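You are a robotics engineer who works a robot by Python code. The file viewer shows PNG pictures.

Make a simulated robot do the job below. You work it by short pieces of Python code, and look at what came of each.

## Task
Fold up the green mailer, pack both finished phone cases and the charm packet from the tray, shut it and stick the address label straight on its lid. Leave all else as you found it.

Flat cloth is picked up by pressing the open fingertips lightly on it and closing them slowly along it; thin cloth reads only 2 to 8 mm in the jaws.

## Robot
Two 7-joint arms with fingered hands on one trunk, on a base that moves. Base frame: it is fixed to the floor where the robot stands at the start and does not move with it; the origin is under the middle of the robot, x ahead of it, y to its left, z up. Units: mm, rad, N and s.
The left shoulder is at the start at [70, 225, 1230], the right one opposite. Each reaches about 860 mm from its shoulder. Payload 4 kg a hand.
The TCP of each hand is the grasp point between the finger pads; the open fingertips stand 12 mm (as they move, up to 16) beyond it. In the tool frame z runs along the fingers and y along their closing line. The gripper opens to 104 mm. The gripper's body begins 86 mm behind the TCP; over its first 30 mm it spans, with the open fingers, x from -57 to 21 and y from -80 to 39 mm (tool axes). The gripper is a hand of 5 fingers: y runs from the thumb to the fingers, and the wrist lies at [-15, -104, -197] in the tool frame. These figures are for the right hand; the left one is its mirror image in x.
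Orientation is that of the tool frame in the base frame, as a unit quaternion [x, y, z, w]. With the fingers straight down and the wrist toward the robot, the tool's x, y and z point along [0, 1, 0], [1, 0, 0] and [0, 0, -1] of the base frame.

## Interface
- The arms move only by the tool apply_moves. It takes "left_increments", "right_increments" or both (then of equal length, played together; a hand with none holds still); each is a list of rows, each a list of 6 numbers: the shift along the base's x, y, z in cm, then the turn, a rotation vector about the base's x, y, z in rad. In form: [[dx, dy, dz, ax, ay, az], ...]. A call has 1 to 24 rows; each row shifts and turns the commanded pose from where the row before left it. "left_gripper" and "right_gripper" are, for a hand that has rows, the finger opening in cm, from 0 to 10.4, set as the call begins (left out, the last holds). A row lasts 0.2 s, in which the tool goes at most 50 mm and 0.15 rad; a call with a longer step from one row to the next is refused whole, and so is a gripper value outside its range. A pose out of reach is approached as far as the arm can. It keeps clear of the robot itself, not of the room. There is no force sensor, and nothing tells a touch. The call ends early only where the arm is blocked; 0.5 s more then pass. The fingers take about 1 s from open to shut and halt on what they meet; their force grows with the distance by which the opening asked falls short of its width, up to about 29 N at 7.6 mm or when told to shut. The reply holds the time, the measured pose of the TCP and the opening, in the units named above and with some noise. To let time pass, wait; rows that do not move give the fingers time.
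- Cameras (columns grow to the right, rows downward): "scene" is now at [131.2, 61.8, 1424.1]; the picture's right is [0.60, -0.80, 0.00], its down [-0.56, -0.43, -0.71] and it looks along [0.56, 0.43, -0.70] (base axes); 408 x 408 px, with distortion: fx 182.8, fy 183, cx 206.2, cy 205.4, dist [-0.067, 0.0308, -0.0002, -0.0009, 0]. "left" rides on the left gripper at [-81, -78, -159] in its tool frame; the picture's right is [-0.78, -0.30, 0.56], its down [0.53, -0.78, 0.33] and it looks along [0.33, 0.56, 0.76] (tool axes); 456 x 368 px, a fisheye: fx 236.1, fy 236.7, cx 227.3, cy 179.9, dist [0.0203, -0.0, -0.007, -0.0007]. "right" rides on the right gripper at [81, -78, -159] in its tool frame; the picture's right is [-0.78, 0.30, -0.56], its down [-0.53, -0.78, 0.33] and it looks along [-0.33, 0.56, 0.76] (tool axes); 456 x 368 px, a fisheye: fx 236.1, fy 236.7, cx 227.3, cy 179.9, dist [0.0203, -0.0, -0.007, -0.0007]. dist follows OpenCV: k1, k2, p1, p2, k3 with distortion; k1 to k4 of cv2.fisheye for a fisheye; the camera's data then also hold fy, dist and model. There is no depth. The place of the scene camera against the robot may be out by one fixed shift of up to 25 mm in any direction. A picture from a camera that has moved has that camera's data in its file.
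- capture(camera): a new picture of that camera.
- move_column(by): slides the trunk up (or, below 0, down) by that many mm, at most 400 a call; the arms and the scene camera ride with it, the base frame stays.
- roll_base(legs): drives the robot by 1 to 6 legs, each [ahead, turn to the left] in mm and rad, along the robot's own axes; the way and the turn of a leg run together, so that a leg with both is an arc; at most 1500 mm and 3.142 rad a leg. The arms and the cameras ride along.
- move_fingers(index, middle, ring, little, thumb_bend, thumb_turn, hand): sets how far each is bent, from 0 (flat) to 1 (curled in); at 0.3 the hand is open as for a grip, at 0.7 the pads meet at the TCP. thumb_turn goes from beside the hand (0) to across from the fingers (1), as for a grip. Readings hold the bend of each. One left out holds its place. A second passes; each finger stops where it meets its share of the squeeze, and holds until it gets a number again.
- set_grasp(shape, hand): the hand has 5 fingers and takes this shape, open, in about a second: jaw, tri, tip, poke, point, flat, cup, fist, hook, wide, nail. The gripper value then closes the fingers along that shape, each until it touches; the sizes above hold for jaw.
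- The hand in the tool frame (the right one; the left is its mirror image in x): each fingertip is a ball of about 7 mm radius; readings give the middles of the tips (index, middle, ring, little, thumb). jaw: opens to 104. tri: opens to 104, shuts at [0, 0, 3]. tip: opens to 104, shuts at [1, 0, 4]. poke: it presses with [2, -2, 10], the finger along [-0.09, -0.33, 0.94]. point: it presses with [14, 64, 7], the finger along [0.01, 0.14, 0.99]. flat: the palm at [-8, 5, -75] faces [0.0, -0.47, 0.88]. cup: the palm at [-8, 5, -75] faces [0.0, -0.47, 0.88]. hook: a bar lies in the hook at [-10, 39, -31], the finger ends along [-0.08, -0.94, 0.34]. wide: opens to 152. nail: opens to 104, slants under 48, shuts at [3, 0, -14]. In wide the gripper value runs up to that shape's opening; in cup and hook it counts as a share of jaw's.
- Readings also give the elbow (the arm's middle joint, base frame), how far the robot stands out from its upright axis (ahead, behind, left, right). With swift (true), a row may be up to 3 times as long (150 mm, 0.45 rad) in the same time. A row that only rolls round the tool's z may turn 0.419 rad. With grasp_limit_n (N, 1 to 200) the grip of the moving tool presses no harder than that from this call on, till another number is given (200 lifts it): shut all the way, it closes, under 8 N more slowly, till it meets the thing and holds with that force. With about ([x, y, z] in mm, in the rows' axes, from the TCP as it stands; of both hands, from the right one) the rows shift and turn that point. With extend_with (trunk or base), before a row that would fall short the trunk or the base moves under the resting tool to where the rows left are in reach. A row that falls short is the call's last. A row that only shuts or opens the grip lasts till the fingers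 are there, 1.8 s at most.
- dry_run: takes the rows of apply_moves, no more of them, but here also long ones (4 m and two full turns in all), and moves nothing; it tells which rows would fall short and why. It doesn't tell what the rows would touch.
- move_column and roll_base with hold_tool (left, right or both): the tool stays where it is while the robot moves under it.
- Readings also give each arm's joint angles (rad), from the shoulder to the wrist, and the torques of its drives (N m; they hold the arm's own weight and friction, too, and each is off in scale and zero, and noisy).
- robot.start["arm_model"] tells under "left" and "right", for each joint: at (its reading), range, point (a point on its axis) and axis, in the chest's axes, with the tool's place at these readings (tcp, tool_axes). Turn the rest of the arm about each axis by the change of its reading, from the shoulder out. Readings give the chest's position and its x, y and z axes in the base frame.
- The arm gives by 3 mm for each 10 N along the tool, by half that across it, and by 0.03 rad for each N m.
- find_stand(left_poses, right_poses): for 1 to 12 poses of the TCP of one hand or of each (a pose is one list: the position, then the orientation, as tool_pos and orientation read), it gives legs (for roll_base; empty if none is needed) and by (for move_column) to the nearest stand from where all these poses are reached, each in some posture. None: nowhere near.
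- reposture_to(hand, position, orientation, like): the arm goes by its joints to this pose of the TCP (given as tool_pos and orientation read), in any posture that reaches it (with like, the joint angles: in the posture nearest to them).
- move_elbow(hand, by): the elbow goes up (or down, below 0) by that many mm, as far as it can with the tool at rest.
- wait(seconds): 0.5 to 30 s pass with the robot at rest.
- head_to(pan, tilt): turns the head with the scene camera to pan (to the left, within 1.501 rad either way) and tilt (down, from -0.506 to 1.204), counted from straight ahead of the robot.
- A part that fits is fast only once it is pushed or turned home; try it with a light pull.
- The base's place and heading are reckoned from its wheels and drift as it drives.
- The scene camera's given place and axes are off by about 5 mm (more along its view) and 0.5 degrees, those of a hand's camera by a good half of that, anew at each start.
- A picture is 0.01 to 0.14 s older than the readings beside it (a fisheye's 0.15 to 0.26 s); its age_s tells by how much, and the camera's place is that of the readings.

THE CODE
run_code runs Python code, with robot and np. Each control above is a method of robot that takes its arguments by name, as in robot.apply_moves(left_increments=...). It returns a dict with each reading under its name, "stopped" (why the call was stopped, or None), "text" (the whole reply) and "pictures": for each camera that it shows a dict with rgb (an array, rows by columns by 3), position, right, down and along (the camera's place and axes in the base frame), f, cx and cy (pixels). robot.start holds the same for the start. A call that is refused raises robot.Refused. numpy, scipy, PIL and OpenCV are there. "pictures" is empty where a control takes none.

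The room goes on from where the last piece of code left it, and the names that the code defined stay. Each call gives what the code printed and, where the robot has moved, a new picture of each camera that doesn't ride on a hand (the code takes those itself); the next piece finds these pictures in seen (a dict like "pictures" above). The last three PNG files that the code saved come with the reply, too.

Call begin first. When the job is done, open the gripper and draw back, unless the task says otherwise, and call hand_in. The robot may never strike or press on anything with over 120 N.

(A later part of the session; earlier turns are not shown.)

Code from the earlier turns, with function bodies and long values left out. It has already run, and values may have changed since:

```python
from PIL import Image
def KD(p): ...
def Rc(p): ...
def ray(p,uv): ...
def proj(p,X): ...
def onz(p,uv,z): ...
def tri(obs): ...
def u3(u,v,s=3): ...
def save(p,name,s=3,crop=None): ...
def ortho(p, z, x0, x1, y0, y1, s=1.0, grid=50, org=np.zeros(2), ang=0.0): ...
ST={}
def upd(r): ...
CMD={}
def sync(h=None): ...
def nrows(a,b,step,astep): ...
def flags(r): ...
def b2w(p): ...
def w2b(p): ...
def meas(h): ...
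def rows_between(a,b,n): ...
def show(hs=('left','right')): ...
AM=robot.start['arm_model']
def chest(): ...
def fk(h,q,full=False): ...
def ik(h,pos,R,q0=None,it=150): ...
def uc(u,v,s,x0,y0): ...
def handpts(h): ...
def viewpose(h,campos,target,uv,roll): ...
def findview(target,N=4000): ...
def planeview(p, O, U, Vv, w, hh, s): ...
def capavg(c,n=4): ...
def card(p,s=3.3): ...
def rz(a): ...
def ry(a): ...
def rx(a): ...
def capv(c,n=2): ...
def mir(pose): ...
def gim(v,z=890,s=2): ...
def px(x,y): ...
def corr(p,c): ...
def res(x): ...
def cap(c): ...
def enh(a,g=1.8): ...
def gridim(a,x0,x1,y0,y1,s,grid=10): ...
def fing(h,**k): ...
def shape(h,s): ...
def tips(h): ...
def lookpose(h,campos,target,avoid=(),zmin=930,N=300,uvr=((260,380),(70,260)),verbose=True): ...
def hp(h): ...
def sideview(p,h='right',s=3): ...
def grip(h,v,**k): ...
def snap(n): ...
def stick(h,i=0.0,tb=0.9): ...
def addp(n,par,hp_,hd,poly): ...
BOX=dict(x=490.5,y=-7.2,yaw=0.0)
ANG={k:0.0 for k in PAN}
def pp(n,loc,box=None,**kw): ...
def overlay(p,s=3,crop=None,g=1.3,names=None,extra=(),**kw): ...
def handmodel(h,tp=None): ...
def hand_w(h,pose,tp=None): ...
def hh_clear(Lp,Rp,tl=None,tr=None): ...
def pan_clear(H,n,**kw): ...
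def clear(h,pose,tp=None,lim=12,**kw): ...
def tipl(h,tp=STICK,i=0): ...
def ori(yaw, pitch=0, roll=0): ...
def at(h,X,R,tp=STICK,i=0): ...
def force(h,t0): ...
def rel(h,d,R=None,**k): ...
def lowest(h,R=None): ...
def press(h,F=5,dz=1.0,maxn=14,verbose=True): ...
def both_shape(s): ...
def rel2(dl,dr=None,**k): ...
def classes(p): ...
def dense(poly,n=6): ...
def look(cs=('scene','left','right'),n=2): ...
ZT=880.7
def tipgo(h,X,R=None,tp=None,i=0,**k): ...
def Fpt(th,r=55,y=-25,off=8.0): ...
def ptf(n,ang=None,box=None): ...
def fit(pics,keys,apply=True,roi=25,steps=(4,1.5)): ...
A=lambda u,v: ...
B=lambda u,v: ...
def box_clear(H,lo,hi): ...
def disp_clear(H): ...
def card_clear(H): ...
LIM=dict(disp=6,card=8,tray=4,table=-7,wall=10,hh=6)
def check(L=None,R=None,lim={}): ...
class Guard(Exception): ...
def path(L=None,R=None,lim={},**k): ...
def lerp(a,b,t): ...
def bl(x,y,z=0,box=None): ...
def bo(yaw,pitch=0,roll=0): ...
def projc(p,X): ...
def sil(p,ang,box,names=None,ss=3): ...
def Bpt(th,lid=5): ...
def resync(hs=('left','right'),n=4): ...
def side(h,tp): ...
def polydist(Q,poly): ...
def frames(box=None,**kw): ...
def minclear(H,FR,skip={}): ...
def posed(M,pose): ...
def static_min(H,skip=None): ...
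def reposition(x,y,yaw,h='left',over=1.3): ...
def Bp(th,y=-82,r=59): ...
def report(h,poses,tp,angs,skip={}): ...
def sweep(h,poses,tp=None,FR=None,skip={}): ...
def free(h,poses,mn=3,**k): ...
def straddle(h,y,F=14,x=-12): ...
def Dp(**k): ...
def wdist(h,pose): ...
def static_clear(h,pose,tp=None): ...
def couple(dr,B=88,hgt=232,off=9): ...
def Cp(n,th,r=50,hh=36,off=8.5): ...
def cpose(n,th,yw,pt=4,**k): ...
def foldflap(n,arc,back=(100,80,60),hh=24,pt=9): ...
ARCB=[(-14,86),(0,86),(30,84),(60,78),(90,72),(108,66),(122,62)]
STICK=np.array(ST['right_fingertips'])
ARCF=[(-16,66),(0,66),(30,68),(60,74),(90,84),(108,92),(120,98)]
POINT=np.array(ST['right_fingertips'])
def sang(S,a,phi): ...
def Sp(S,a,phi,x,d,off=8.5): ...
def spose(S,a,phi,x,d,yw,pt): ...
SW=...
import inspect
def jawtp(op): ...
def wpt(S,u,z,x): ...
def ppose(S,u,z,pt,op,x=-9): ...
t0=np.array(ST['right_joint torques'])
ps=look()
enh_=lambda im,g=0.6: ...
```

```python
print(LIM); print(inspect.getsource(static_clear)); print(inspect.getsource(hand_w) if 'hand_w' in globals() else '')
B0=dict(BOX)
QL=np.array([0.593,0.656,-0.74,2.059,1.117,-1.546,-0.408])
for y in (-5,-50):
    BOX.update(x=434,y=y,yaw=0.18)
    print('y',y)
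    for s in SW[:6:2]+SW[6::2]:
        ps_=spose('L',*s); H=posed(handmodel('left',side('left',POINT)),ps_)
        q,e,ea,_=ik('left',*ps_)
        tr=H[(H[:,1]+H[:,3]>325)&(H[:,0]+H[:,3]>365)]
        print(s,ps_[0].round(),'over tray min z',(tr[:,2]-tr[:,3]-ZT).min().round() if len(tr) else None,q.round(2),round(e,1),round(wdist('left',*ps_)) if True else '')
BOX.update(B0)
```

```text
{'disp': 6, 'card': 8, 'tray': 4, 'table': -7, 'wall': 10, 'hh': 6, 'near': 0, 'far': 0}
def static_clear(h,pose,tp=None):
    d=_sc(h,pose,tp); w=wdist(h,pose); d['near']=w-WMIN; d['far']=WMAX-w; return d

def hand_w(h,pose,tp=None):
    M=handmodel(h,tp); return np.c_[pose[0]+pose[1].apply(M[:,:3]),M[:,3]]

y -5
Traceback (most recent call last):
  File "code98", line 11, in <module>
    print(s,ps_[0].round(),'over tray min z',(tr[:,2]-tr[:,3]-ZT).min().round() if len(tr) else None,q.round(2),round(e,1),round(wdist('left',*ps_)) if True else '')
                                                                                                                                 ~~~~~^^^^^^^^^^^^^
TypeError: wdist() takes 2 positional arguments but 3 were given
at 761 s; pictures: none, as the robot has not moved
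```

```python
for y in (-5,-50):
    BOX.update(x=434,y=y,yaw=0.18)
    print('y',y)
    q=None
    for s in SW:
        ps_=spose('L',*s); H=posed(handmodel('left',side('left',POINT)),ps_)
        q,e,ea,_=ik('left',*ps_,q0=q)
        tr=H[(H[:,1]+H[:,3]>325)&(H[:,0]+H[:,3]>365)]
        print(s,ps_[0].round(),'tray',(tr[:,2]-tr[:,3]-ZT).min().round() if len(tr) else None,q.round(2),round(e,1),round(wdist('left',ps_)))
BOX.update(B0); print(BOX)
```

```text
y -5
(-10, 0, -53, 44, 55, -62) [330. 241. 798.] tray None [ 0.48  1.01 -1.95  1.37 -2.13 -1.44  2.97] 0.0 520
(5, 0, -53, 44, 55, -60) [328. 246. 830.] tray None [ 0.51  1.13 -1.92  1.55 -2.16 -1.34  2.95] 0.0 485
(18, 0, -50, 42, 55, -52) [327. 246. 861.] tray None [ 0.53  1.31 -1.85  1.79 -2.16 -1.08  2.92] 0.0 430
(32, 0, -42, 40, 60, -42) [335. 243. 895.] tray None [ 0.74  1.47 -1.89  1.99 -2.25 -0.74  2.98] 2.7 382
(46, 0, -30, 40, 70, -40) [357. 233. 919.] tray 96.0 [ 1.62  1.43 -2.55  2.   -2.44 -0.68  2.98] 51.0 385
(60, 0, -18, 40, 80, -40) [382. 215. 938.] tray 93.0 [ 1.9   1.36 -2.55  2.01 -2.62 -0.67  2.98] 129.1 404
(75, 0, -12, 42, 88, -40) [399. 190. 954.] tray 109.0 [ 2.03  1.21 -2.55  2.02 -2.57 -0.74  2.98] 171.2 417
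(89, 3, -12, 44, 90, -40) [406. 160. 962.] tray 118.0 [ 1.97  1.05 -2.55  2.   -2.4  -0.77  2.98] 153.2 411
(90, 30, -12, 44, 90, -35) [410. 139. 964.] tray 135.0 [ 2.02  0.97 -2.55  2.06 -2.28 -0.65  2.98] 156.5 396
(90, 60, -12, 42, 90, -25) [413. 126. 959.] tray 162.0 [ 2.11  0.84 -2.55  2.14 -2.12 -0.48  2.98] 166.2 379
(90, 90, -12, 40, 90, -12) [414. 121. 951.] tray None [ 2.18  0.66 -2.55  2.18 -1.91 -0.3   2.98] 165.2 366
(88, 112, -12, 40, 90, -5) [413. 123. 944.] tray None [ 2.19  0.56 -2.55  2.18 -1.81 -0.22  2.98] 161.0 364
y -50
(-10, 0, -53, 44, 55, -62) [330. 196. 798.] tray None [ 0.47  0.96 -1.93  1.45 -2.1  -1.36  2.87] 0.0 505
(5, 0, -53, 44, 55, -60) [328. 201. 830.] tray None [ 0.49  1.08 -1.9   1.62 -2.12 -1.26  2.84] 0.0 469
(18, 0, -50, 42, 55, -52) [327. 201. 861.] tray None [ 0.49  1.25 -1.82  1.87 -2.08 -1.    2.79] 0.0 412
(32, 0, -42, 40, 60, -42) [335. 198. 895.] tray None [ 0.62  1.4  -1.77  2.07 -2.1  -0.65  2.86] 0.1 361
(46, 0, -30, 40, 70, -40) [357. 188. 919.] tray None [ 1.52  1.31 -2.55  2.06 -2.18 -0.64  2.98] 16.7 364
(60, 0, -18, 40, 80, -40) [382. 170. 938.] tray 93.0 [ 1.75  1.18 -2.55  2.02 -2.31 -0.67  2.98] 85.3 384
(75, 0, -12, 42, 88, -40) [399. 145. 954.] tray 110.0 [ 1.87  1.02 -2.55  2.   -2.3  -0.74  2.98] 121.0 400
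(89, 3, -12, 44, 90, -40) [406. 115. 962.] tray 119.0 [ 1.86  0.9  -2.55  1.99 -2.2  -0.75  2.98] 107.7 398
(90, 30, -12, 44, 90, -35) [410.  94. 964.] tray 139.0 [ 1.9   0.82 -2.55  2.03 -2.08 -0.63  2.98] 101.0 385
(90, 60, -12, 42, 90, -25) [413.  81. 959.] tray None [ 1.97  0.71 -2.55  2.08 -1.93 -0.45  2.98] 96.9 372
(90, 90, -12, 40, 90, -12) [414.  76. 951.] tray None [ 2.04  0.56 -2.55  2.1  -1.74 -0.24  2.98] 86.5 363
(88, 112, -12, 40, 90, -5) [413.  78. 944.] tray None [ 2.05  0.49 -2.55  2.09 -1.65 -0.12  2.98] 76.4 364
{'x': np.float64(434.3503919865026), 'y': np.float64(5.630068444815571), 'yaw': np.float64(-0.16967406469537877), 'z': 0, 'pitch': 0, 'roll': 0}
at 761 s; pictures: none, as the robot has not moved
```

```python
for y in (-5,-40):
    BOX.update(x=434,y=y,yaw=0.18)
    print('y',y)
    q=QL.copy()
    for s in SW[::-1]:
        ps_=spose('L',*s); H=posed(handmodel('left',side('left',POINT)),ps_)
        q,e,ea,pts=ik('left',*ps_,q0=q)
        print(s,q.round(2),round(e,1),pts[3].round())
BOX.update(B0); print(AM['left']['range'])
```

```text
y -5
(88, 112, -12, 40, 90, -5) [ 0.58  0.92 -0.83  2.06  1.41 -1.06 -0.57] 0.0 [ 199.  474. 1101.]
(90, 90, -12, 40, 90, -12) [ 0.51  0.95 -0.78  2.05  1.53 -0.96 -0.69] 0.0 [ 183.  483. 1102.]
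(90, 60, -12, 42, 90, -25) [ 0.21  0.87 -0.43  2.    1.72 -0.99 -0.98] 0.0 [ 134.  467. 1059.]
(90, 30, -12, 44, 90, -35) [ 0.03  0.7  -0.16  1.94  1.83 -1.14 -1.18] 0.0 [  98.  433. 1018.]
(89, 3, -12, 44, 90, -40) [-0.04  0.64 -0.03  1.87  1.91 -1.24 -1.29] 0.0 [  81.  418. 1005.]
(75, 0, -12, 42, 88, -40) [-0.11  0.63  0.07  1.85  1.93 -1.29 -1.34] 0.0 [  62.  418. 1005.]
(60, 0, -18, 40, 80, -40) [-0.28  0.56  0.23  1.9   1.89 -1.26 -1.36] 0.0 [ 14. 402. 999.]
(46, 0, -30, 40, 70, -40) [-0.43  0.41  0.39  1.98  1.81 -1.24 -1.39] 0.0 [-39. 360. 991.]
(32, 0, -42, 40, 60, -42) [-0.54  0.22  0.49  1.99  1.79 -1.21 -1.49] 0.0 [-79. 304. 988.]
(18, 0, -50, 42, 55, -52) [-0.52  0.08  0.54  1.8   1.94 -1.29 -1.76] 0.0 [-78. 259. 978.]
(5, 0, -53, 44, 55, -60) [-0.43  0.05  0.55  1.55  2.04 -1.43 -1.95] 0.0 [-51. 250. 965.]
(-10, 0, -53, 44, 55, -62) [-0.37  0.05  0.55  1.37  2.05 -1.5  -2.07] 0.0 [-31. 249. 957.]
y -40
(88, 112, -12, 40, 90, -5) [ 0.64  0.84 -0.91  2.06  1.33 -1.06 -0.47] 0.0 [ 220.  456. 1092.]
(90, 90, -12, 40, 90, -12) [ 0.58  0.88 -0.87  2.06  1.43 -0.95 -0.58] 0.0 [ 204.  466. 1093.]
(90, 60, -12, 42, 90, -25) [ 0.31  0.86 -0.6   2.03  1.65 -0.89 -0.89] 0.0 [ 156.  464. 1062.]
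(90, 30, -12, 44, 90, -35) [ 0.08  0.69 -0.27  1.97  1.77 -1.06 -1.12] 0.0 [ 110.  428. 1015.]
(89, 3, -12, 44, 90, -40) [-0.01  0.62 -0.12  1.92  1.85 -1.17 -1.24] 0.0 [  87.  410. 1000.]
(75, 0, -12, 42, 88, -40) [-0.09  0.61 -0.01  1.91  1.88 -1.21 -1.29] 0.0 [  66.  411. 1000.]
(60, 0, -18, 40, 80, -40) [-0.27  0.55  0.15  1.97  1.83 -1.18 -1.32] 0.0 [ 15. 396. 996.]
(46, 0, -30, 40, 70, -40) [-0.45  0.4   0.3   2.04  1.75 -1.15 -1.35] 0.0 [-43. 355. 990.]
(32, 0, -42, 40, 60, -42) [-0.58  0.21  0.39  2.05  1.74 -1.11 -1.48] 0.0 [-88. 298. 991.]
(18, 0, -50, 42, 55, -52) [-0.56  0.06  0.45  1.85  1.92 -1.2  -1.79] 0.0 [-90. 249. 983.]
(5, 0, -53, 44, 55, -60) [-0.47  0.02  0.48  1.61  2.03 -1.36 -1.98] 0.0 [-63. 236. 969.]
(-10, 0, -53, 44, 55, -62) [-0.4   0.01  0.48  1.43  2.04 -1.43 -2.1 ] 0.0 [-43. 233. 960.]
[[-1.15192, 2.96706], [-0.40143, 2.56563], [-2.56563, 2.56563], [0.03491, 2.51327], [-2.86234, 2.86234], [-2.00713, 2.00713], [-3.00197, 3.00197]]
at 761 s; pictures: none, as the robot has not moved
```

```python
free('left',[(CMD['left'][0]+[-25,10,35],None),(np.array([335,190,1030.]),ori(-45,0))],step=30)
def movebox(x,y,yaw,S='R',lift=1.5,F=14):
    h='left' if S=='L' else 'right'; K=h[0].upper()
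    G=ppose(S,-8.3,40,0,9)
    free(h,[(np.r_[CMD[h][0][:2],max(CMD[h][0][2],G[0][2]+70)],None),(G[0]+[0,0,70],G[1])],**{h[0]+'g':3.6})
    free(h,[G],step=18,mn=1)
    grip(h,0,grasp_limit_n=F); upd(robot.wait(seconds=0.6)); print('grip',ST[h+'_opening'])
    rel(h,[0,0,lift])
    BOX.update(x=x,y=y,yaw=yaw); G=ppose(S,-8.3,40,0,9)
    path(**{K:[(G[0]+[0,0,lift],G[1])]},step=7,astep=0.035); path(**{K:[G]})
    grip(h,3.6,grasp_limit_n=200); upd(robot.wait(seconds=0.5)); rel(h,[0,0,75],step=20)
movebox(436,-18,0.2)
ps=look()
fit(ps,['x','y','yaw'],roi=61,steps=(8,3)); fit(ps,['x','y','yaw','B','lid'])
overlay(ps[0],4,(130,140,310,290)).save('a.png'); overlay(ps[1],2).save('b.png'); overlay(ps[2],2).save('c.png'); show()
```

```text
Traceback (most recent call last):
  File "code101", line 1, in <module>
    free('left',[(CMD['left'][0]+[-25,10,35],None),(np.array([335,190,1030.]),ori(-45,0))],step=30)
    ~~~~^^^^^^^^^^^^^^^^^^^^^^^^^^^^^^^^^^^^^^^^^^^^^^^^^^^^^^^^^^^^^^^^^^^^^^^^^^^^^^^^^^^^^^^^^^^
  File "code67", line 14, in free
    return path(**{h[0].upper():poses},**k)
  File "code47", line 34, in path
    if w: raise Guard(str(w))
          ^^^^^^^^^^^^^^^^^^^
Guard: {('left', 'near'): (np.float64(-48.9), 1, 6, 11)}
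at 761 s; pictures: none, as the robot has not moved
```

```python
free('left',[(CMD['left'][0]+[15,0,18],None),(np.array([405,130,1000.]),ori(-35,0)),(np.array([385,215,1010.]),ori(-65,-10))],step=30)
def movebox(x,y,yaw,S='R',lift=1.5,F=14):
    h='left' if S=='L' else 'right'; K=h[0].upper()
    G=ppose(S,-8.3,40,0,9)
    free(h,[(np.r_[CMD[h][0][:2],max(CMD[h][0][2],G[0][2]+70)],None),(G[0]+[0,0,70],G[1])],**{h[0]+'g':3.6})
    free(h,[G],step=18,mn=1)
    grip(h,0,grasp_limit_n=F); upd(robot.wait(seconds=0.6)); print('grip',ST[h+'_opening'])
    rel(h,[0,0,lift])
    BOX.update(x=x,y=y,yaw=yaw); G=ppose(S,-8.3,40,0,9)
    path(**{K:[(G[0]+[0,0,lift],G[1])]},step=7,astep=0.035); path(**{K:[G]})
    grip(h,3.6,grasp_limit_n=200); upd(robot.wait(seconds=0.5)); rel(h,[0,0,75],step=20)
movebox(436,-18,0.2)
ps=look()
fit(ps,['x','y','yaw'],roi=61,steps=(8,3)); fit(ps,['x','y','yaw','B','lid'])
overlay(ps[0],4,(130,140,310,290)).save('a.png'); overlay(ps[1],2).save('b.png'); overlay(ps[2],2).save('c.png'); show()
```

```text
grip 5.9
fit 11071 -> 1422 {'x': 447.2, 'y': -17.5, 'yaw': 0.112}
fit 737 -> 733 {'x': 447.3, 'y': -17.4, 'yaw': 0.112, 'B': 85.8, 'lid': 1.6}
left pos [ 386.5  214.6 1011.1] err [ 1.5 -0.4  1.1] rerr [-0.004  0.006  0.006] open 49.7 q [1.529, 1.482, -1.841, 2.26, 1.808, -0.586, -0.597] elb [ 121.  547. 1263.]
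right pos [ 445.8 -126.6 1000.7] err [-2.6 -1.6  0.8] rerr [-0.002  0.002 -0.   ] open 35.2 q [0.77, 0.661, -0.71, 1.841, 1.545, -1.569, -0.869] elb [ 266. -420. 1088.]
at 776 s; pictures: scene, a.png, b.png, c.png
```

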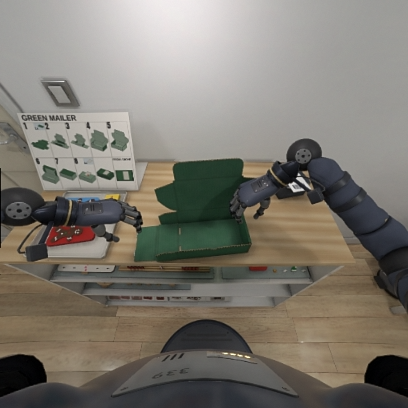

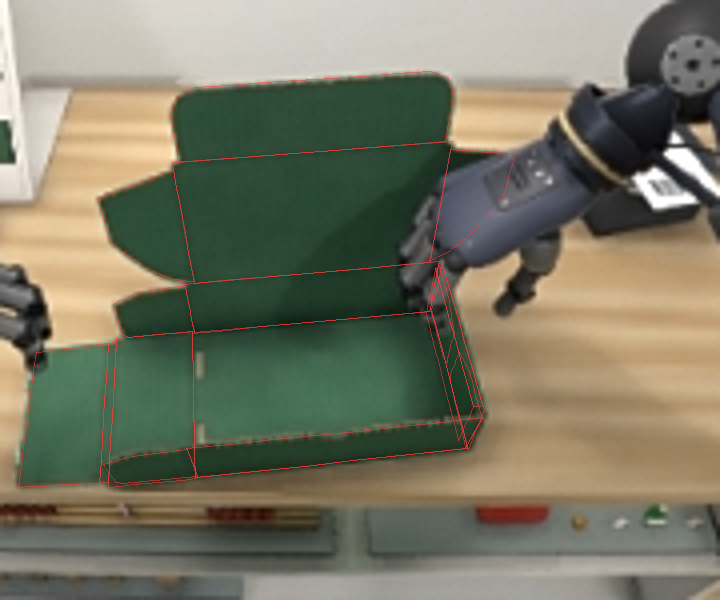

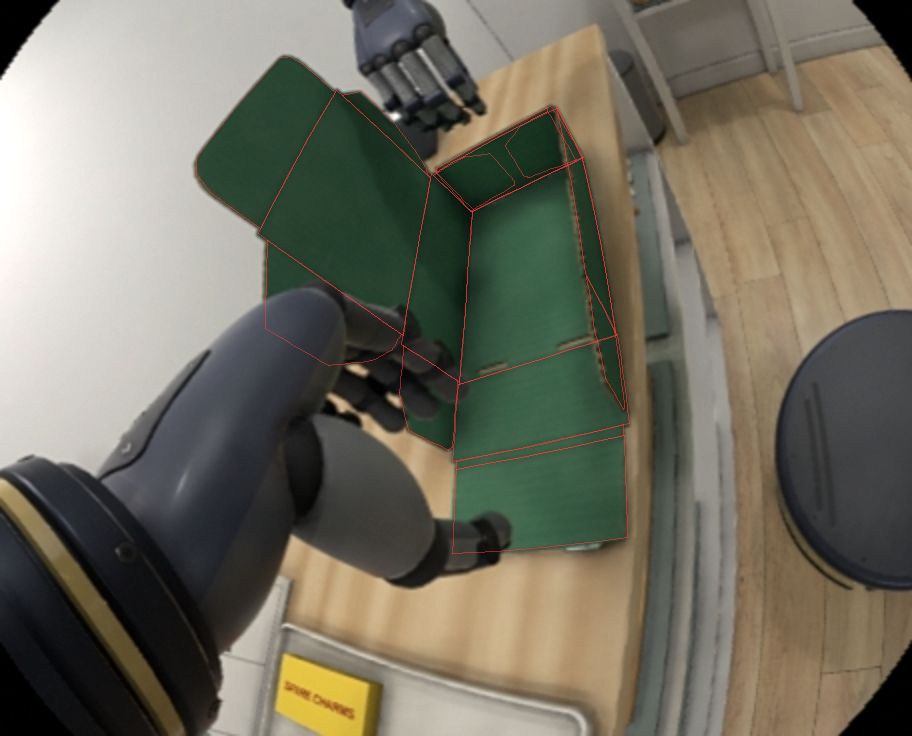

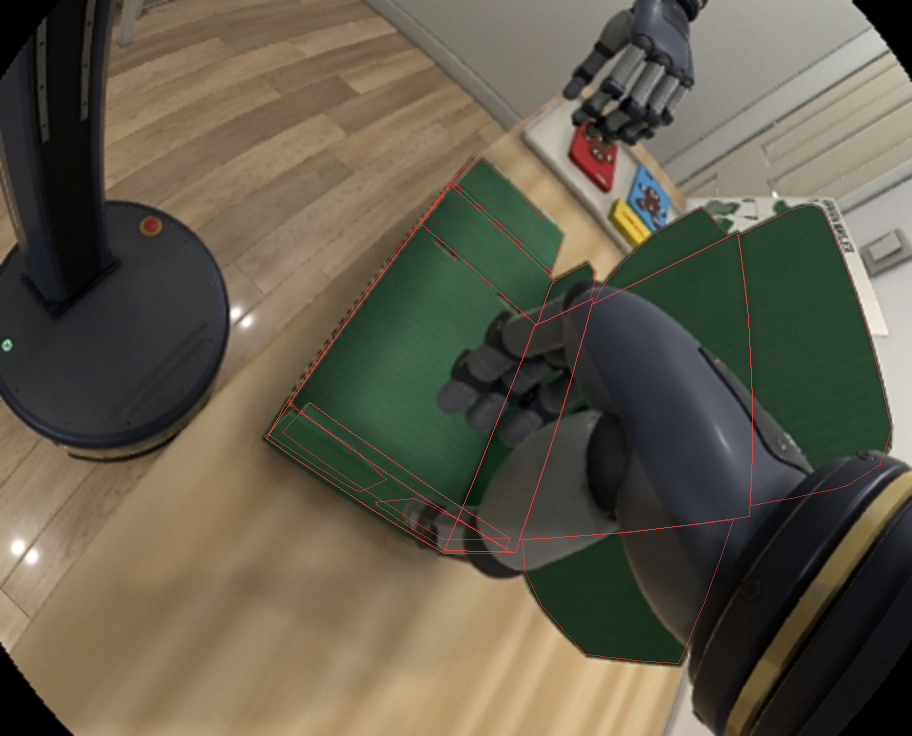

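```python
movebox(430,-18,0.25)
ps=look()
fit(ps,['x','y','yaw'],roi=61,steps=(8,3)); fit(ps,['x','y','yaw','B','lid'])
print(pp('IL',[-63.3,252.5,0]),pp('IL',[-53,231.5,0]))
overlay(ps[0],4,(130,140,310,290)).save('a.png'); overlay(ps[1],2).save('b.png'); overlay(ps[2],2).save('c.png'); show()
```

```text
grip 2.2
fit 13882 -> 1538 {'x': 444.0, 'y': -15.9, 'yaw': 0.108}
fit 810 -> 789 {'x': 444.0, 'y': -16.0, 'yaw': 0.108, 'B': 85.8, 'lid': 1.4}
[353.824 228.218 882.   ] [366.326 208.449 882.   ]
left pos [ 386.5  214.6 1011.1] err [ 1.5 -0.4  1.1] rerr [-0.003  0.004  0.007] open 49.7 q [1.529, 1.482, -1.841, 2.26, 1.808, -0.586, -0.597] elb [ 121.  547. 1263.]
right pos [ 446.2 -125.1  999.6] err [-1.5 -0.9 -0.3] rerr [-0.002 -0.004 -0.001] open 36.4 q [0.778, 0.654, -0.717, 1.829, 1.559, -1.585, -0.915] elb [ 270. -417. 1087.]
at 787 s; pictures: scene, a.png, b.png, c.png
```

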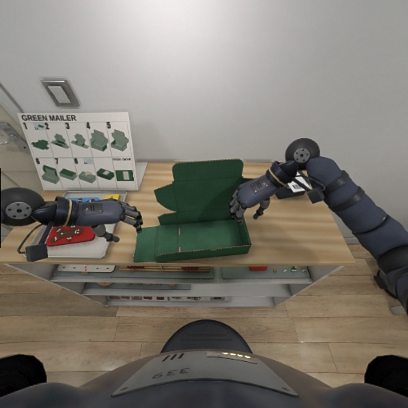

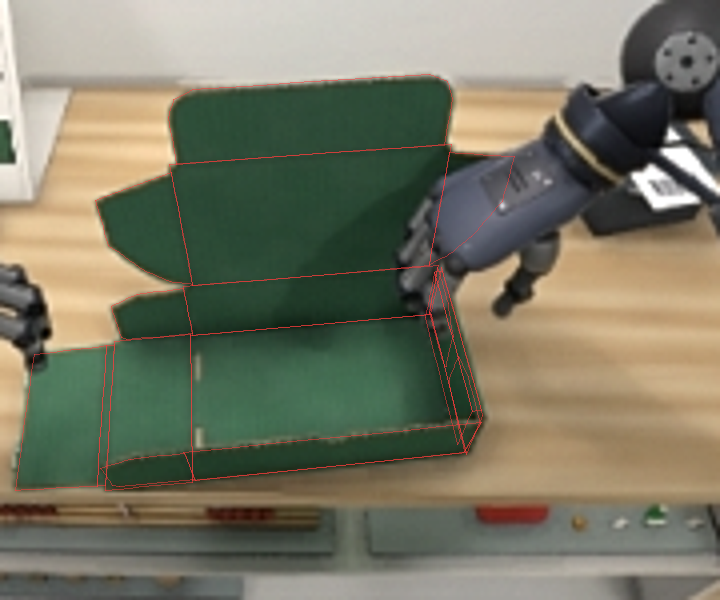

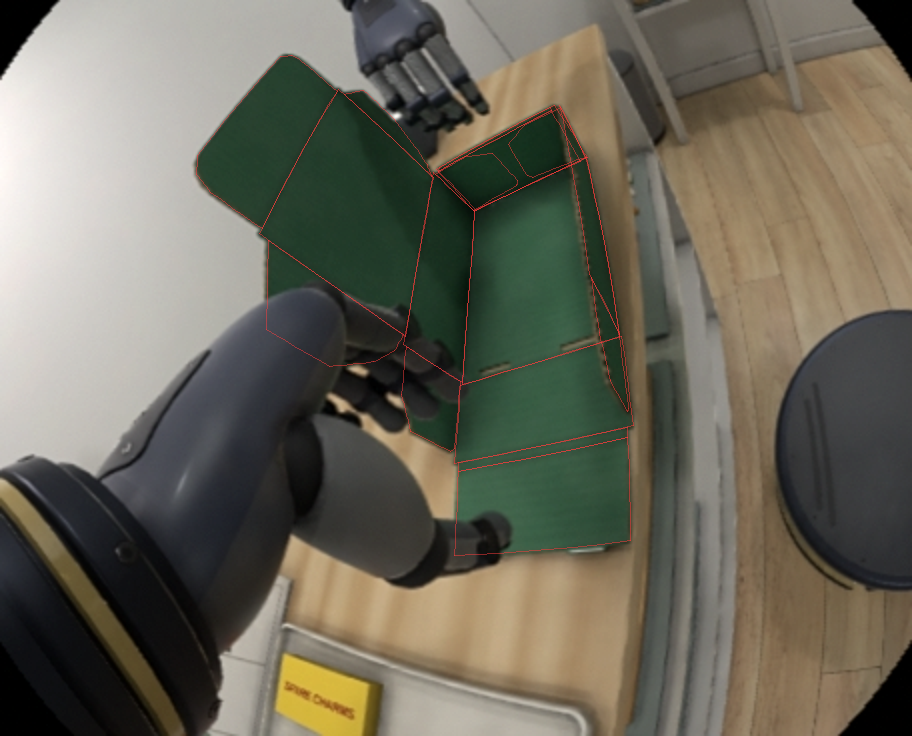

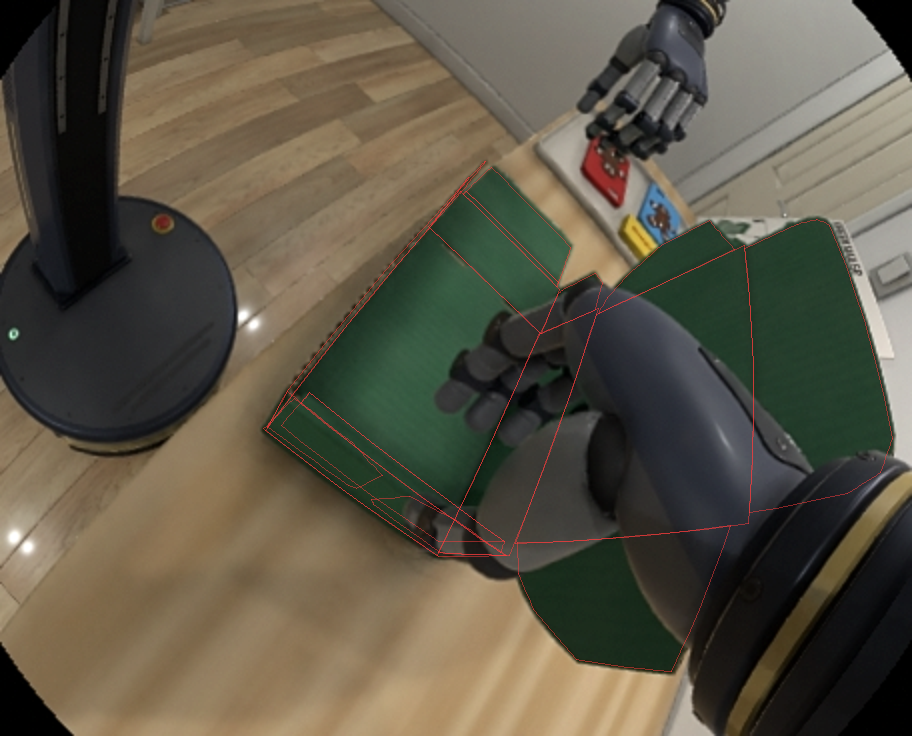

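```python
movebox(420,-16,0.16,F=10)
ps=look()
fit(ps,['x','y','yaw'],roi=61,steps=(8,3)); fit(ps,['x','y','yaw','B','lid'])
print(pp('IL',[-63.3,252.5,0]),pp('IL',[-53,231.5,0]))
overlay(ps[0],4,(130,140,310,290)).save('a.png'); overlay(ps[1],2).save('b.png'); overlay(ps[2],2).save('c.png'); show()
```

```text
grip 4.0
fit 14685 -> 1538 {'x': 434.7, 'y': -18.9, 'yaw': 0.035}
fit 875 -> 873 {'x': 434.7, 'y': -18.9, 'yaw': 0.035, 'B': 85.8, 'lid': 1.4}
[362.625 231.217 882.   ] [373.654 210.59  882.   ]
left pos [ 386.5  214.6 1011.1] err [ 1.5 -0.4  1.1] rerr [-0.003  0.004  0.007] open 49.7 q [1.529, 1.482, -1.841, 2.26, 1.808, -0.586, -0.597] elb [ 121.  547. 1263.]
right pos [ 425.2 -124.4 1000.4] err [-2.9 -1.1  0.5] rerr [-0.002  0.    -0.001] open 35.6 q [0.723, 0.703, -0.7, 1.946, 1.525, -1.529, -0.787] elb [ 253. -431. 1087.]
at 797 s; pictures: scene, a.png, b.png, c.png
```

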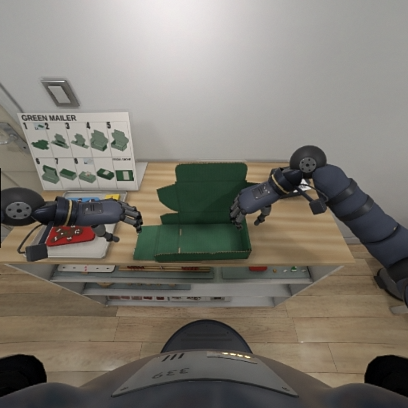

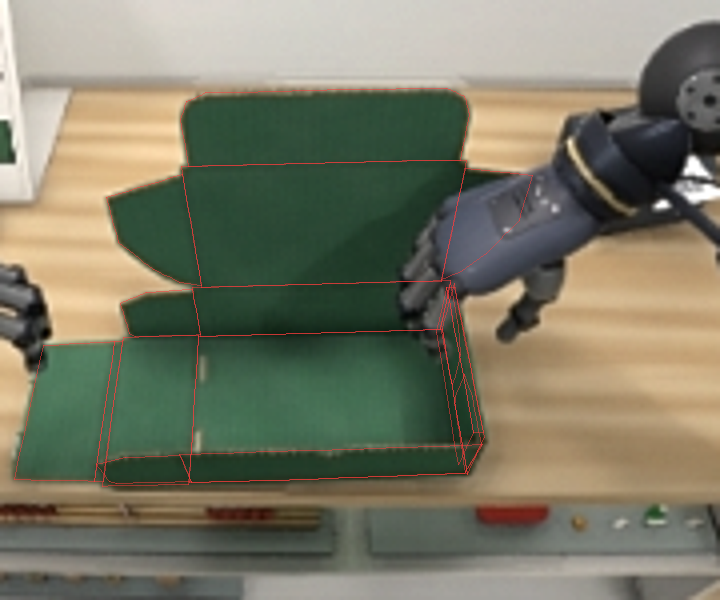

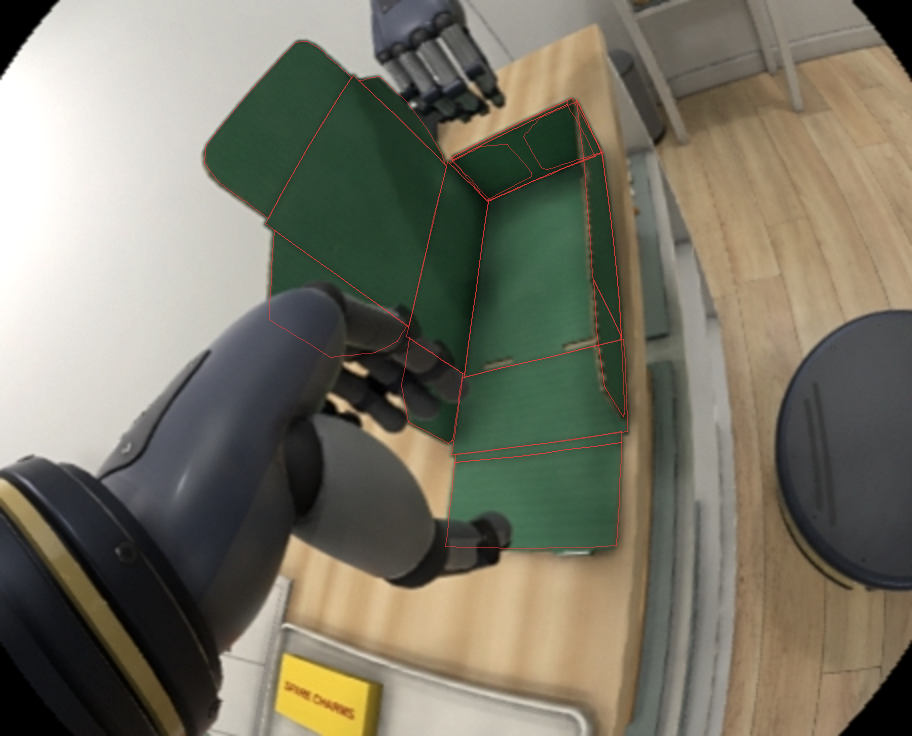

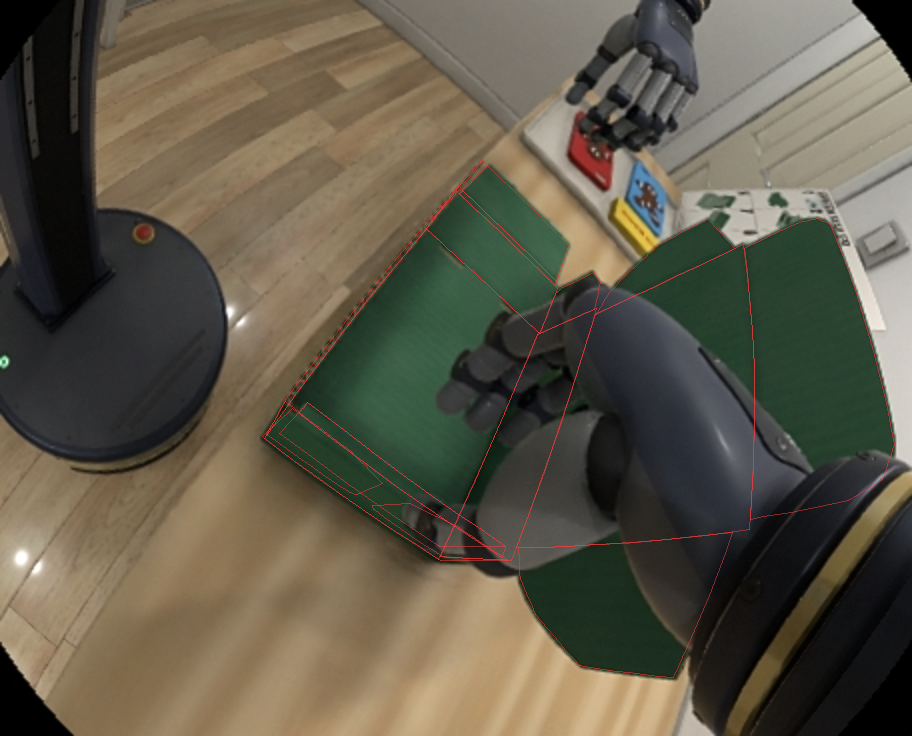

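```python
def wallgrip(S,z=40):
    h='left' if S=='L' else 'right'; s=-1 if h=='left' else 1
    return at(h,wpt(S,-8.3,z,-9),bo(97*s,0),jawtp(9),4)
def movebox(x,y,yaw,S='R',lift=1.5,F=14):
    h='left' if S=='L' else 'right'; K=h[0].upper()
    G=wallgrip(S)
    free(h,[(np.r_[CMD[h][0][:2],max(CMD[h][0][2],G[0][2]+70)],None),(G[0]+[0,0,70],G[1])],**{h[0]+'g':3.6})
    free(h,[G],step=18,mn=1)
    grip(h,0,grasp_limit_n=F); upd(robot.wait(seconds=0.6)); print('grip',ST[h+'_opening'])
    rel(h,[0,0,lift])
    BOX.update(x=x,y=y,yaw=yaw); G=wallgrip(S)
    path(**{K:[(G[0]+[0,0,lift],G[1])]},step=7,astep=0.035); path(**{K:[G]})
    grip(h,3.6,grasp_limit_n=200); upd(robot.wait(seconds=0.5)); rel(h,[0,0,75],step=20)
movebox(432,-16,0.2,F=12)
ps=look()
fit(ps,['x','y','yaw'],roi=61,steps=(8,3)); fit(ps,['x','y','yaw','B','lid'])
print(pp('IL',[-63.3,252.5,0]),pp('IL',[-53,231.5,0]))
overlay(ps[0],4,(130,140,310,290)).save('a.png'); overlay(ps[1],2).save('b.png'); overlay(ps[2],2).save('c.png'); show()
```

```text
grip 5.4
fit 9578 -> 1647 {'x': 441.8, 'y': -14.1, 'yaw': 0.111}
fit 1009 -> 1001 {'x': 441.8, 'y': -14.1, 'yaw': 0.11, 'B': 85.7, 'lid': 1.6}
[351.271 229.933 882.   ] [363.809 210.187 882.   ]
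left pos [ 386.5  214.6 1011.1] err [ 1.5 -0.4  1.1] rerr [-0.003  0.004  0.007] open 49.7 q [1.529, 1.482, -1.841, 2.26, 1.808, -0.586, -0.597] elb [ 121.  547. 1263.]
right pos [ 442.4 -123.9  999.9] err [-0.5 -0.6 -0. ] rerr [-0.002  0.004 -0.001] open 35.2 q [0.792, 0.644, -0.731, 1.819, 1.587, -1.618, -0.963] elb [ 274. -417. 1088.]
at 807 s; pictures: scene, a.png, b.png, c.png
```

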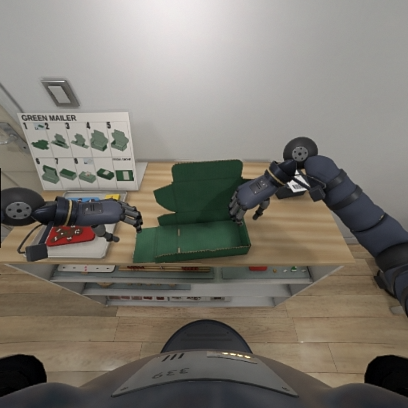

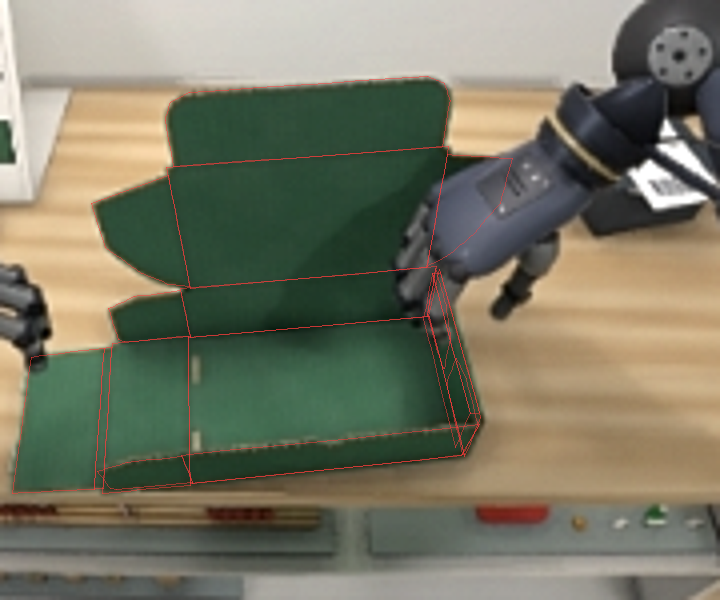

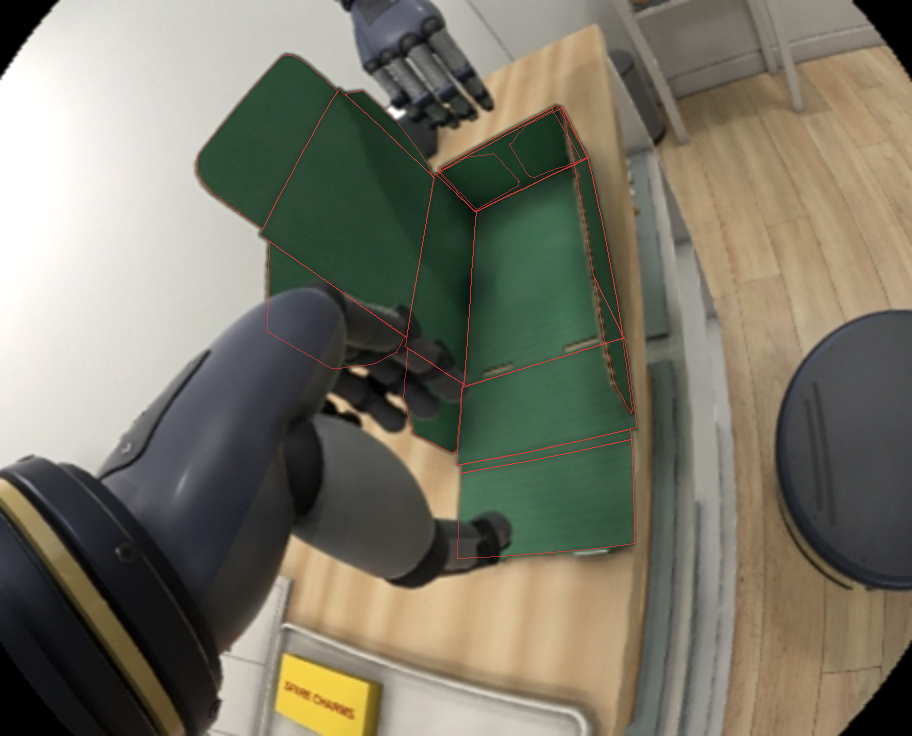

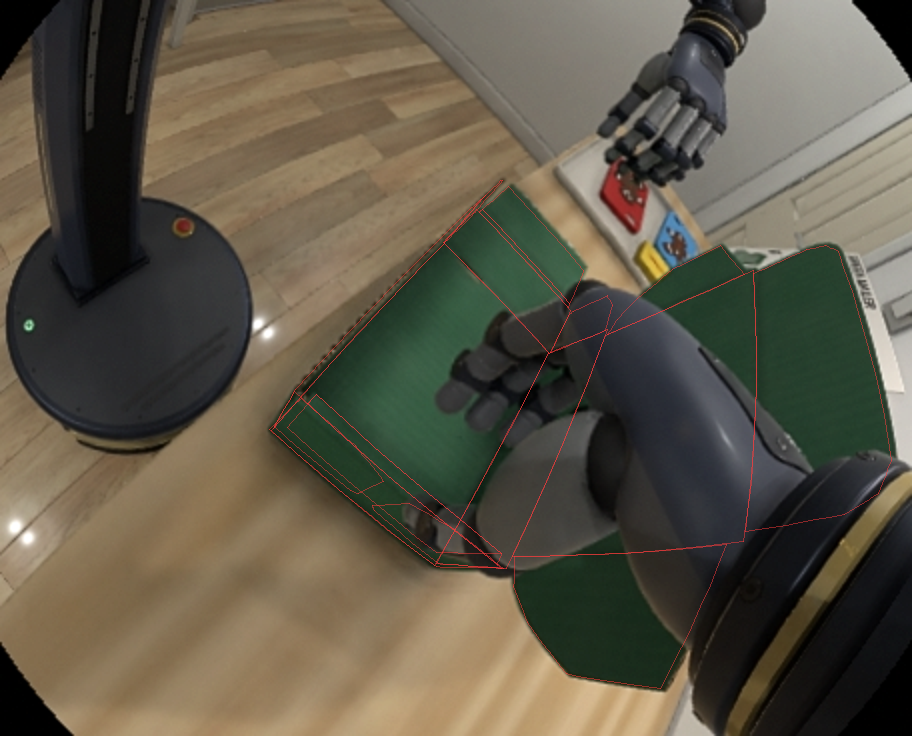

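```python
G=pp('F',[-69-27,0,0]); Rl=rz(BOX['yaw']+0.12)*ori(0,0)
free('right',[(np.array([425,-110,1005.]),ori(65,0)),(G+[8,0,95],Rl)],step=30)
reposition(430,-16,0.2,h='right')
ps=look()
fit(ps,['x','y','yaw'],roi=61,steps=(8,3)); fit(ps,['x','y','yaw','B','lid'])
print(pp('IL',[-63.3,252.5,0]),pp('IL',[-53,231.5,0]))
overlay(ps[0],4,(130,140,310,290)).save('a.png'); overlay(ps[1],2).save('b.png'); overlay(ps[2],2).save('c.png'); show()
```

```text
fit 3500 -> 2103 {'x': 426.0, 'y': -17.3, 'yaw': 0.181}
fit 1576 -> 1567 {'x': 425.9, 'y': -17.3, 'yaw': 0.182, 'B': 85.6, 'lid': 1.8}
[318.051 219.585 882.   ] [331.977 200.793 882.   ]
left pos [ 384.6  215.4 1011. ] err [-0.4  0.4  1. ] rerr [-0.004  0.006  0.008] open 49.7 q [1.531, 1.482, -1.84, 2.26, 1.81, -0.588, -0.595] elb [ 119.  548. 1263.]
right pos [356.9 -32.2 987.9] err [-3.2 -2.  -1. ] rerr [0.    0.    0.004] open 48.1 q [0.543, 0.379, -1.023, 2.442, 0.236, -1.888, 0.89] elb [ 243. -333. 1003.]
at 822 s; pictures: scene, a.png, b.png, c.png
```

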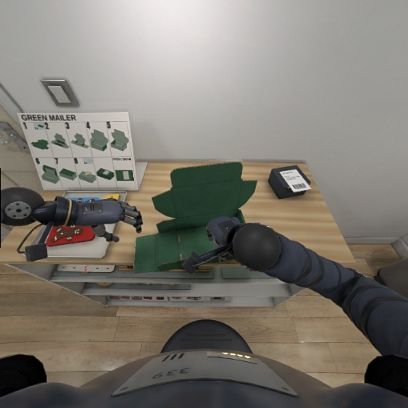

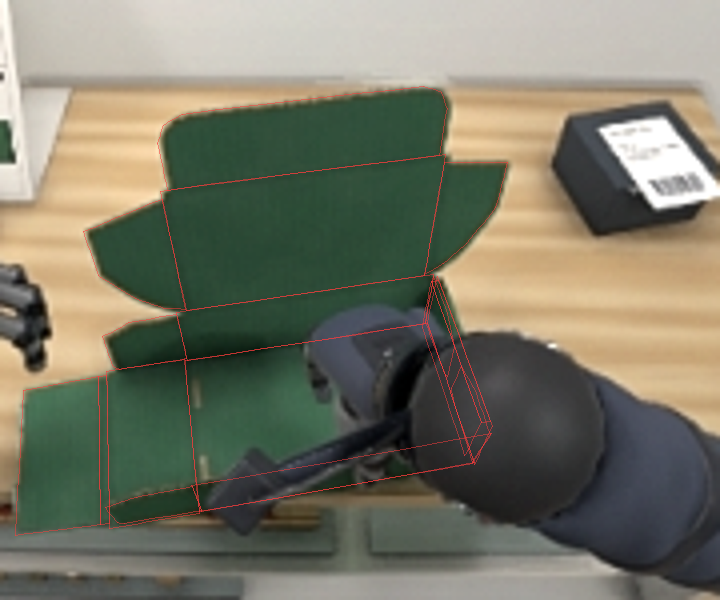

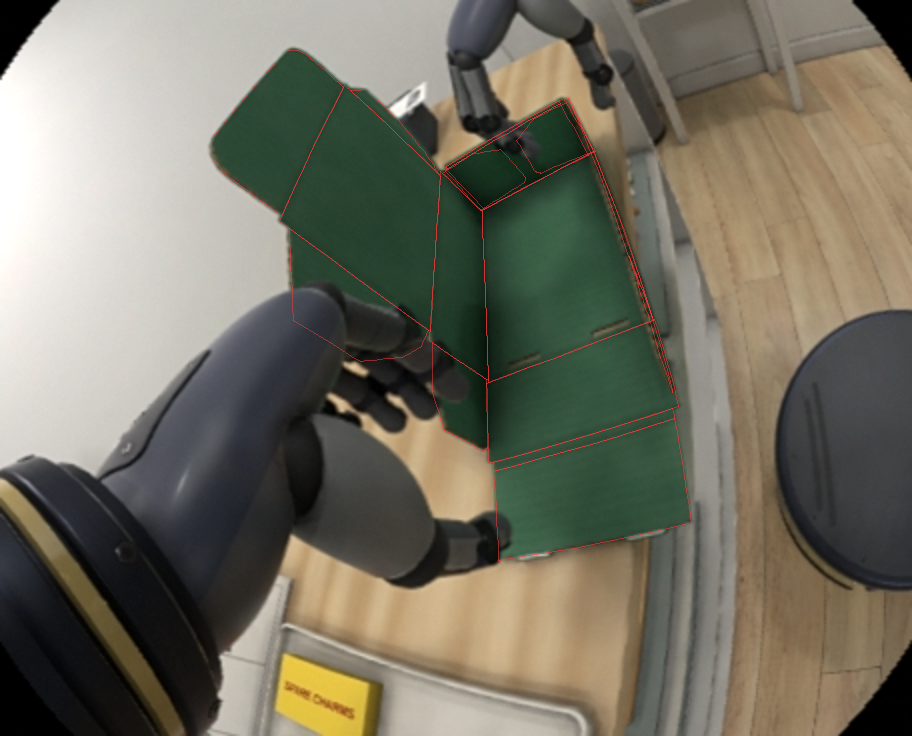

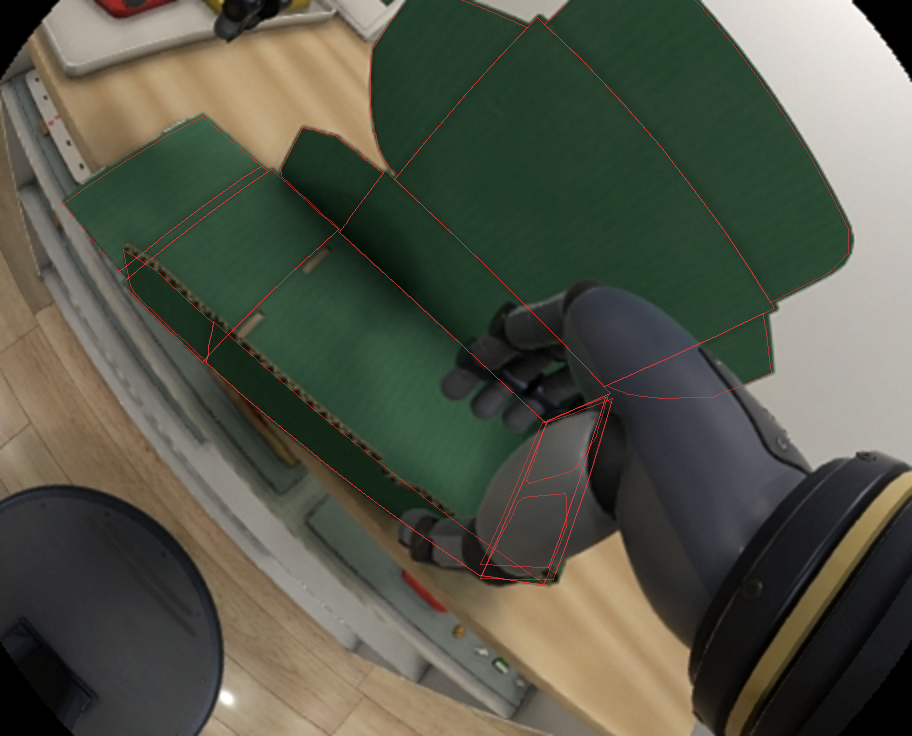

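```python
grip('right',10.4); upd(robot.wait(seconds=0.5))
tr=straddle('right',-50); print(force('right',tr),tips('right').round(1))
stick('left',0.1); print(np.array(ST['left_fingertips']).round(1))
for n,arc in (('BL',ARCB),('FL',ARCF)):
    report('left',[cpose(n,t,y,9,hh=24) for t,y in arc],STICK,[{n:max(t,0)} for t,y in arc])
show()
```

```text
[-1.429 -1.848 14.857] [[ 417.9  -52.3  891.3]
 [ 421.9  -69.7  890.9]
 [ 424.1  -86.3  894. ]
 [ 423.7 -101.7  912.3]
 [ 302.   -80.1  884.2]]
[[ -9.4  82.8 -11. ]
 [  9.8  -6.2 -58. ]
 [ 24.1 -11.1 -61.3]
 [ 32.4 -20.7 -45. ]
 [ -8.3  25.4 -17.8]]
{'BL': 0} pan 9.4 ('BL', 6) stat 16.7 hh 202 [ 0.92  1.02 -1.2   1.75  1.54 -1.06 -0.73] 0.0
{'BL': 0} pan -1.9 ('BL', 6) stat 17.6 hh 199 [ 0.91  1.05 -1.2   1.8   1.53 -1.04 -0.71] 0.0
{'BL': 30} pan 0.2 ('BL', 9) stat 19.6 hh 187 [ 0.89  1.11 -1.22  1.92  1.47 -1.   -0.59] 0.0
{'BL': 60} pan 0.2 ('BL', 9) stat 21.2 hh 166 [ 0.86  1.14 -1.25  2.06  1.32 -0.95 -0.33] 0.0
{'BL': 90} pan 0.2 ('BL', 9) stat 22.1 hh 141 [ 0.85  1.1  -1.27  2.16  1.15 -0.97 -0.05] 0.0
{'BL': 108} pan 0.2 ('BL', 9) stat 22.1 hh 119 [ 0.85  1.06 -1.29  2.2   1.01 -1.    0.17] 0.0
{'BL': 122} pan 0.2 ('BL', 9) stat 21.8 hh 99 [ 0.86  1.01 -1.3   2.22  0.93 -1.04  0.31] 0.0
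{'FL': 0} pan 13.4 ('FL', 6) stat 45.9 hh 136 [ 0.53  1.35 -1.26  2.49  0.71 -0.88  0.32] 16.0
{'FL': 0} pan -0.0 ('FL', 7) stat 35.8 hh 144 [ 0.57  1.36 -1.26  2.49  0.78 -0.87  0.28] 1.1
{'FL': 30} pan 0.2 ('FL', 9) stat 21.2 hh 153 [ 0.66  1.32 -1.25  2.42  0.93 -0.87  0.15] 0.0
{'FL': 60} pan 0.2 ('FL', 9) stat 21.6 hh 156 [ 0.75  1.24 -1.26  2.31  1.09 -0.91 -0.05] 0.0
{'FL': 90} pan 0.2 ('FL', 9) stat 22.6 hh 136 [ 0.84  1.12 -1.27  2.19  1.25 -0.98 -0.28] 0.0
{'FL': 108} pan 0.2 ('FL', 9) stat 22.6 hh 120 [ 0.89  1.04 -1.28  2.11  1.33 -1.03 -0.45] 0.0
{'FL': 120} pan 0.2 ('FL', 9) stat 22.4 hh 109 [ 0.92  0.98 -1.29  2.05  1.39 -1.07 -0.56] 0.0
left pos [ 386.5  216.  1010.7] err [1.5 1.  0.7] rerr [-0.005  0.003  0.004] open 43.0 q [1.527, 1.477, -1.84, 2.253, 1.812, -0.586, -0.6] elb [ 119.  550. 1263.]
right pos [360.6 -69.5 890.5] err [-2.  -1.2  6.7] rerr [ 0.005 -0.03   0.   ] open 99.0 q [0.318, 0.583, -1.124, 2.335, -0.073, -1.546, 1.051] elb [ 167. -392.  998.]
at 843 s; pictures: scene
```

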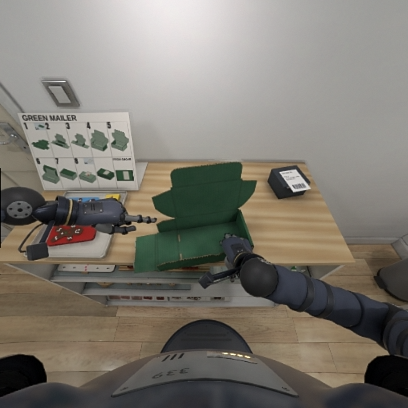

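```python
fing('left',little=1,thumb_bend=1.0); upd(robot.wait(seconds=1.5)); print(np.array(ST['left_fingertips']).round(1), {k:v for k,v in ST.items() if 'bend' in k or 'finger' in k and 'tips' not in k})
for y0,pt in ((66,-6),(74,0),(76,6),(80,9)):
    print(y0,pt)
    arc=[(-16,y0),(0,y0),(30,y0+2)]
    P=[cpose('FL',t,y,pt,hh=24) for t,y in arc]
    report('left',P,STICK,[{'FL':max(t,0)} for t,y in arc]); print([round(wdist('left',p)) for p in P])
```

```text
[[ -8.8  84.1 -12.2]
 [  9.8  -6.2 -58. ]
 [ 23.7 -10.9 -63.3]
 [ 36.4 -10.  -66.8]
 [-11.2  35.8 -34.1]] {'left_bend': [0.1, 1.0, 1.0, 1.0, 1.0, 0.93], 'right_bend': [0.3, 0.3, 0.3, 0.3, 0.34, 0.97]}
66 -6
{'FL': 0} pan 13.7 ('FL', 9) stat 45.9 hh 145 [ 0.31  1.46 -1.27  2.43  0.34 -0.39  0.49] 0.0
{'FL': 0} pan 0.2 ('FL', 9) stat 35.8 hh 152 [ 0.35  1.46 -1.26  2.41  0.46 -0.37  0.4 ] 0.0
{'FL': 30} pan 0.2 ('FL', 9) stat 21.2 hh 161 [ 0.45  1.43 -1.26  2.34  0.79 -0.38  0.1 ] 0.0
[260, 268, 288]
74 0
{'FL': 0} pan 13.4 ('FL', 6) stat 45.9 hh 143 [ 0.46  1.43 -1.25  2.42  0.86 -0.55 -0.  ] 0.0
{'FL': 0} pan 0.0 ('FL', 7) stat 35.8 hh 150 [ 0.5   1.43 -1.25  2.39  0.95 -0.55 -0.08] 0.0
{'FL': 30} pan 0.2 ('FL', 9) stat 21.2 hh 159 [ 0.58  1.38 -1.24  2.31  1.15 -0.59 -0.25] 0.0
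[264, 273, 296]
76 6
{'FL': 0} pan 12.0 ('FL', 6) stat 45.9 hh 139 [ 0.56  1.38 -1.25  2.44  0.93 -0.75 -0.02] 0.0
{'FL': 0} pan -0.9 ('FL', 7) stat 35.8 hh 147 [ 0.59  1.38 -1.25  2.41  1.01 -0.75 -0.08] 0.0
{'FL': 30} pan 0.2 ('FL', 9) stat 21.2 hh 157 [ 0.67  1.33 -1.24  2.32  1.15 -0.78 -0.21] 0.0
[257, 268, 292]
80 9
{'FL': 0} pan 10.8 ('FL', 6) stat 45.9 hh 138 [ 0.63  1.34 -1.25  2.43  1.03 -0.86 -0.11] 0.0
{'FL': 0} pan -1.9 ('FL', 6) stat 35.8 hh 146 [ 0.66  1.34 -1.25  2.39  1.09 -0.85 -0.17] 0.0
{'FL': 30} pan 0.2 ('FL', 9) stat 21.2 hh 156 [ 0.73  1.29 -1.25  2.3   1.21 -0.89 -0.28] 0.0
[262, 273, 298]
at 846 s; pictures: scene
```

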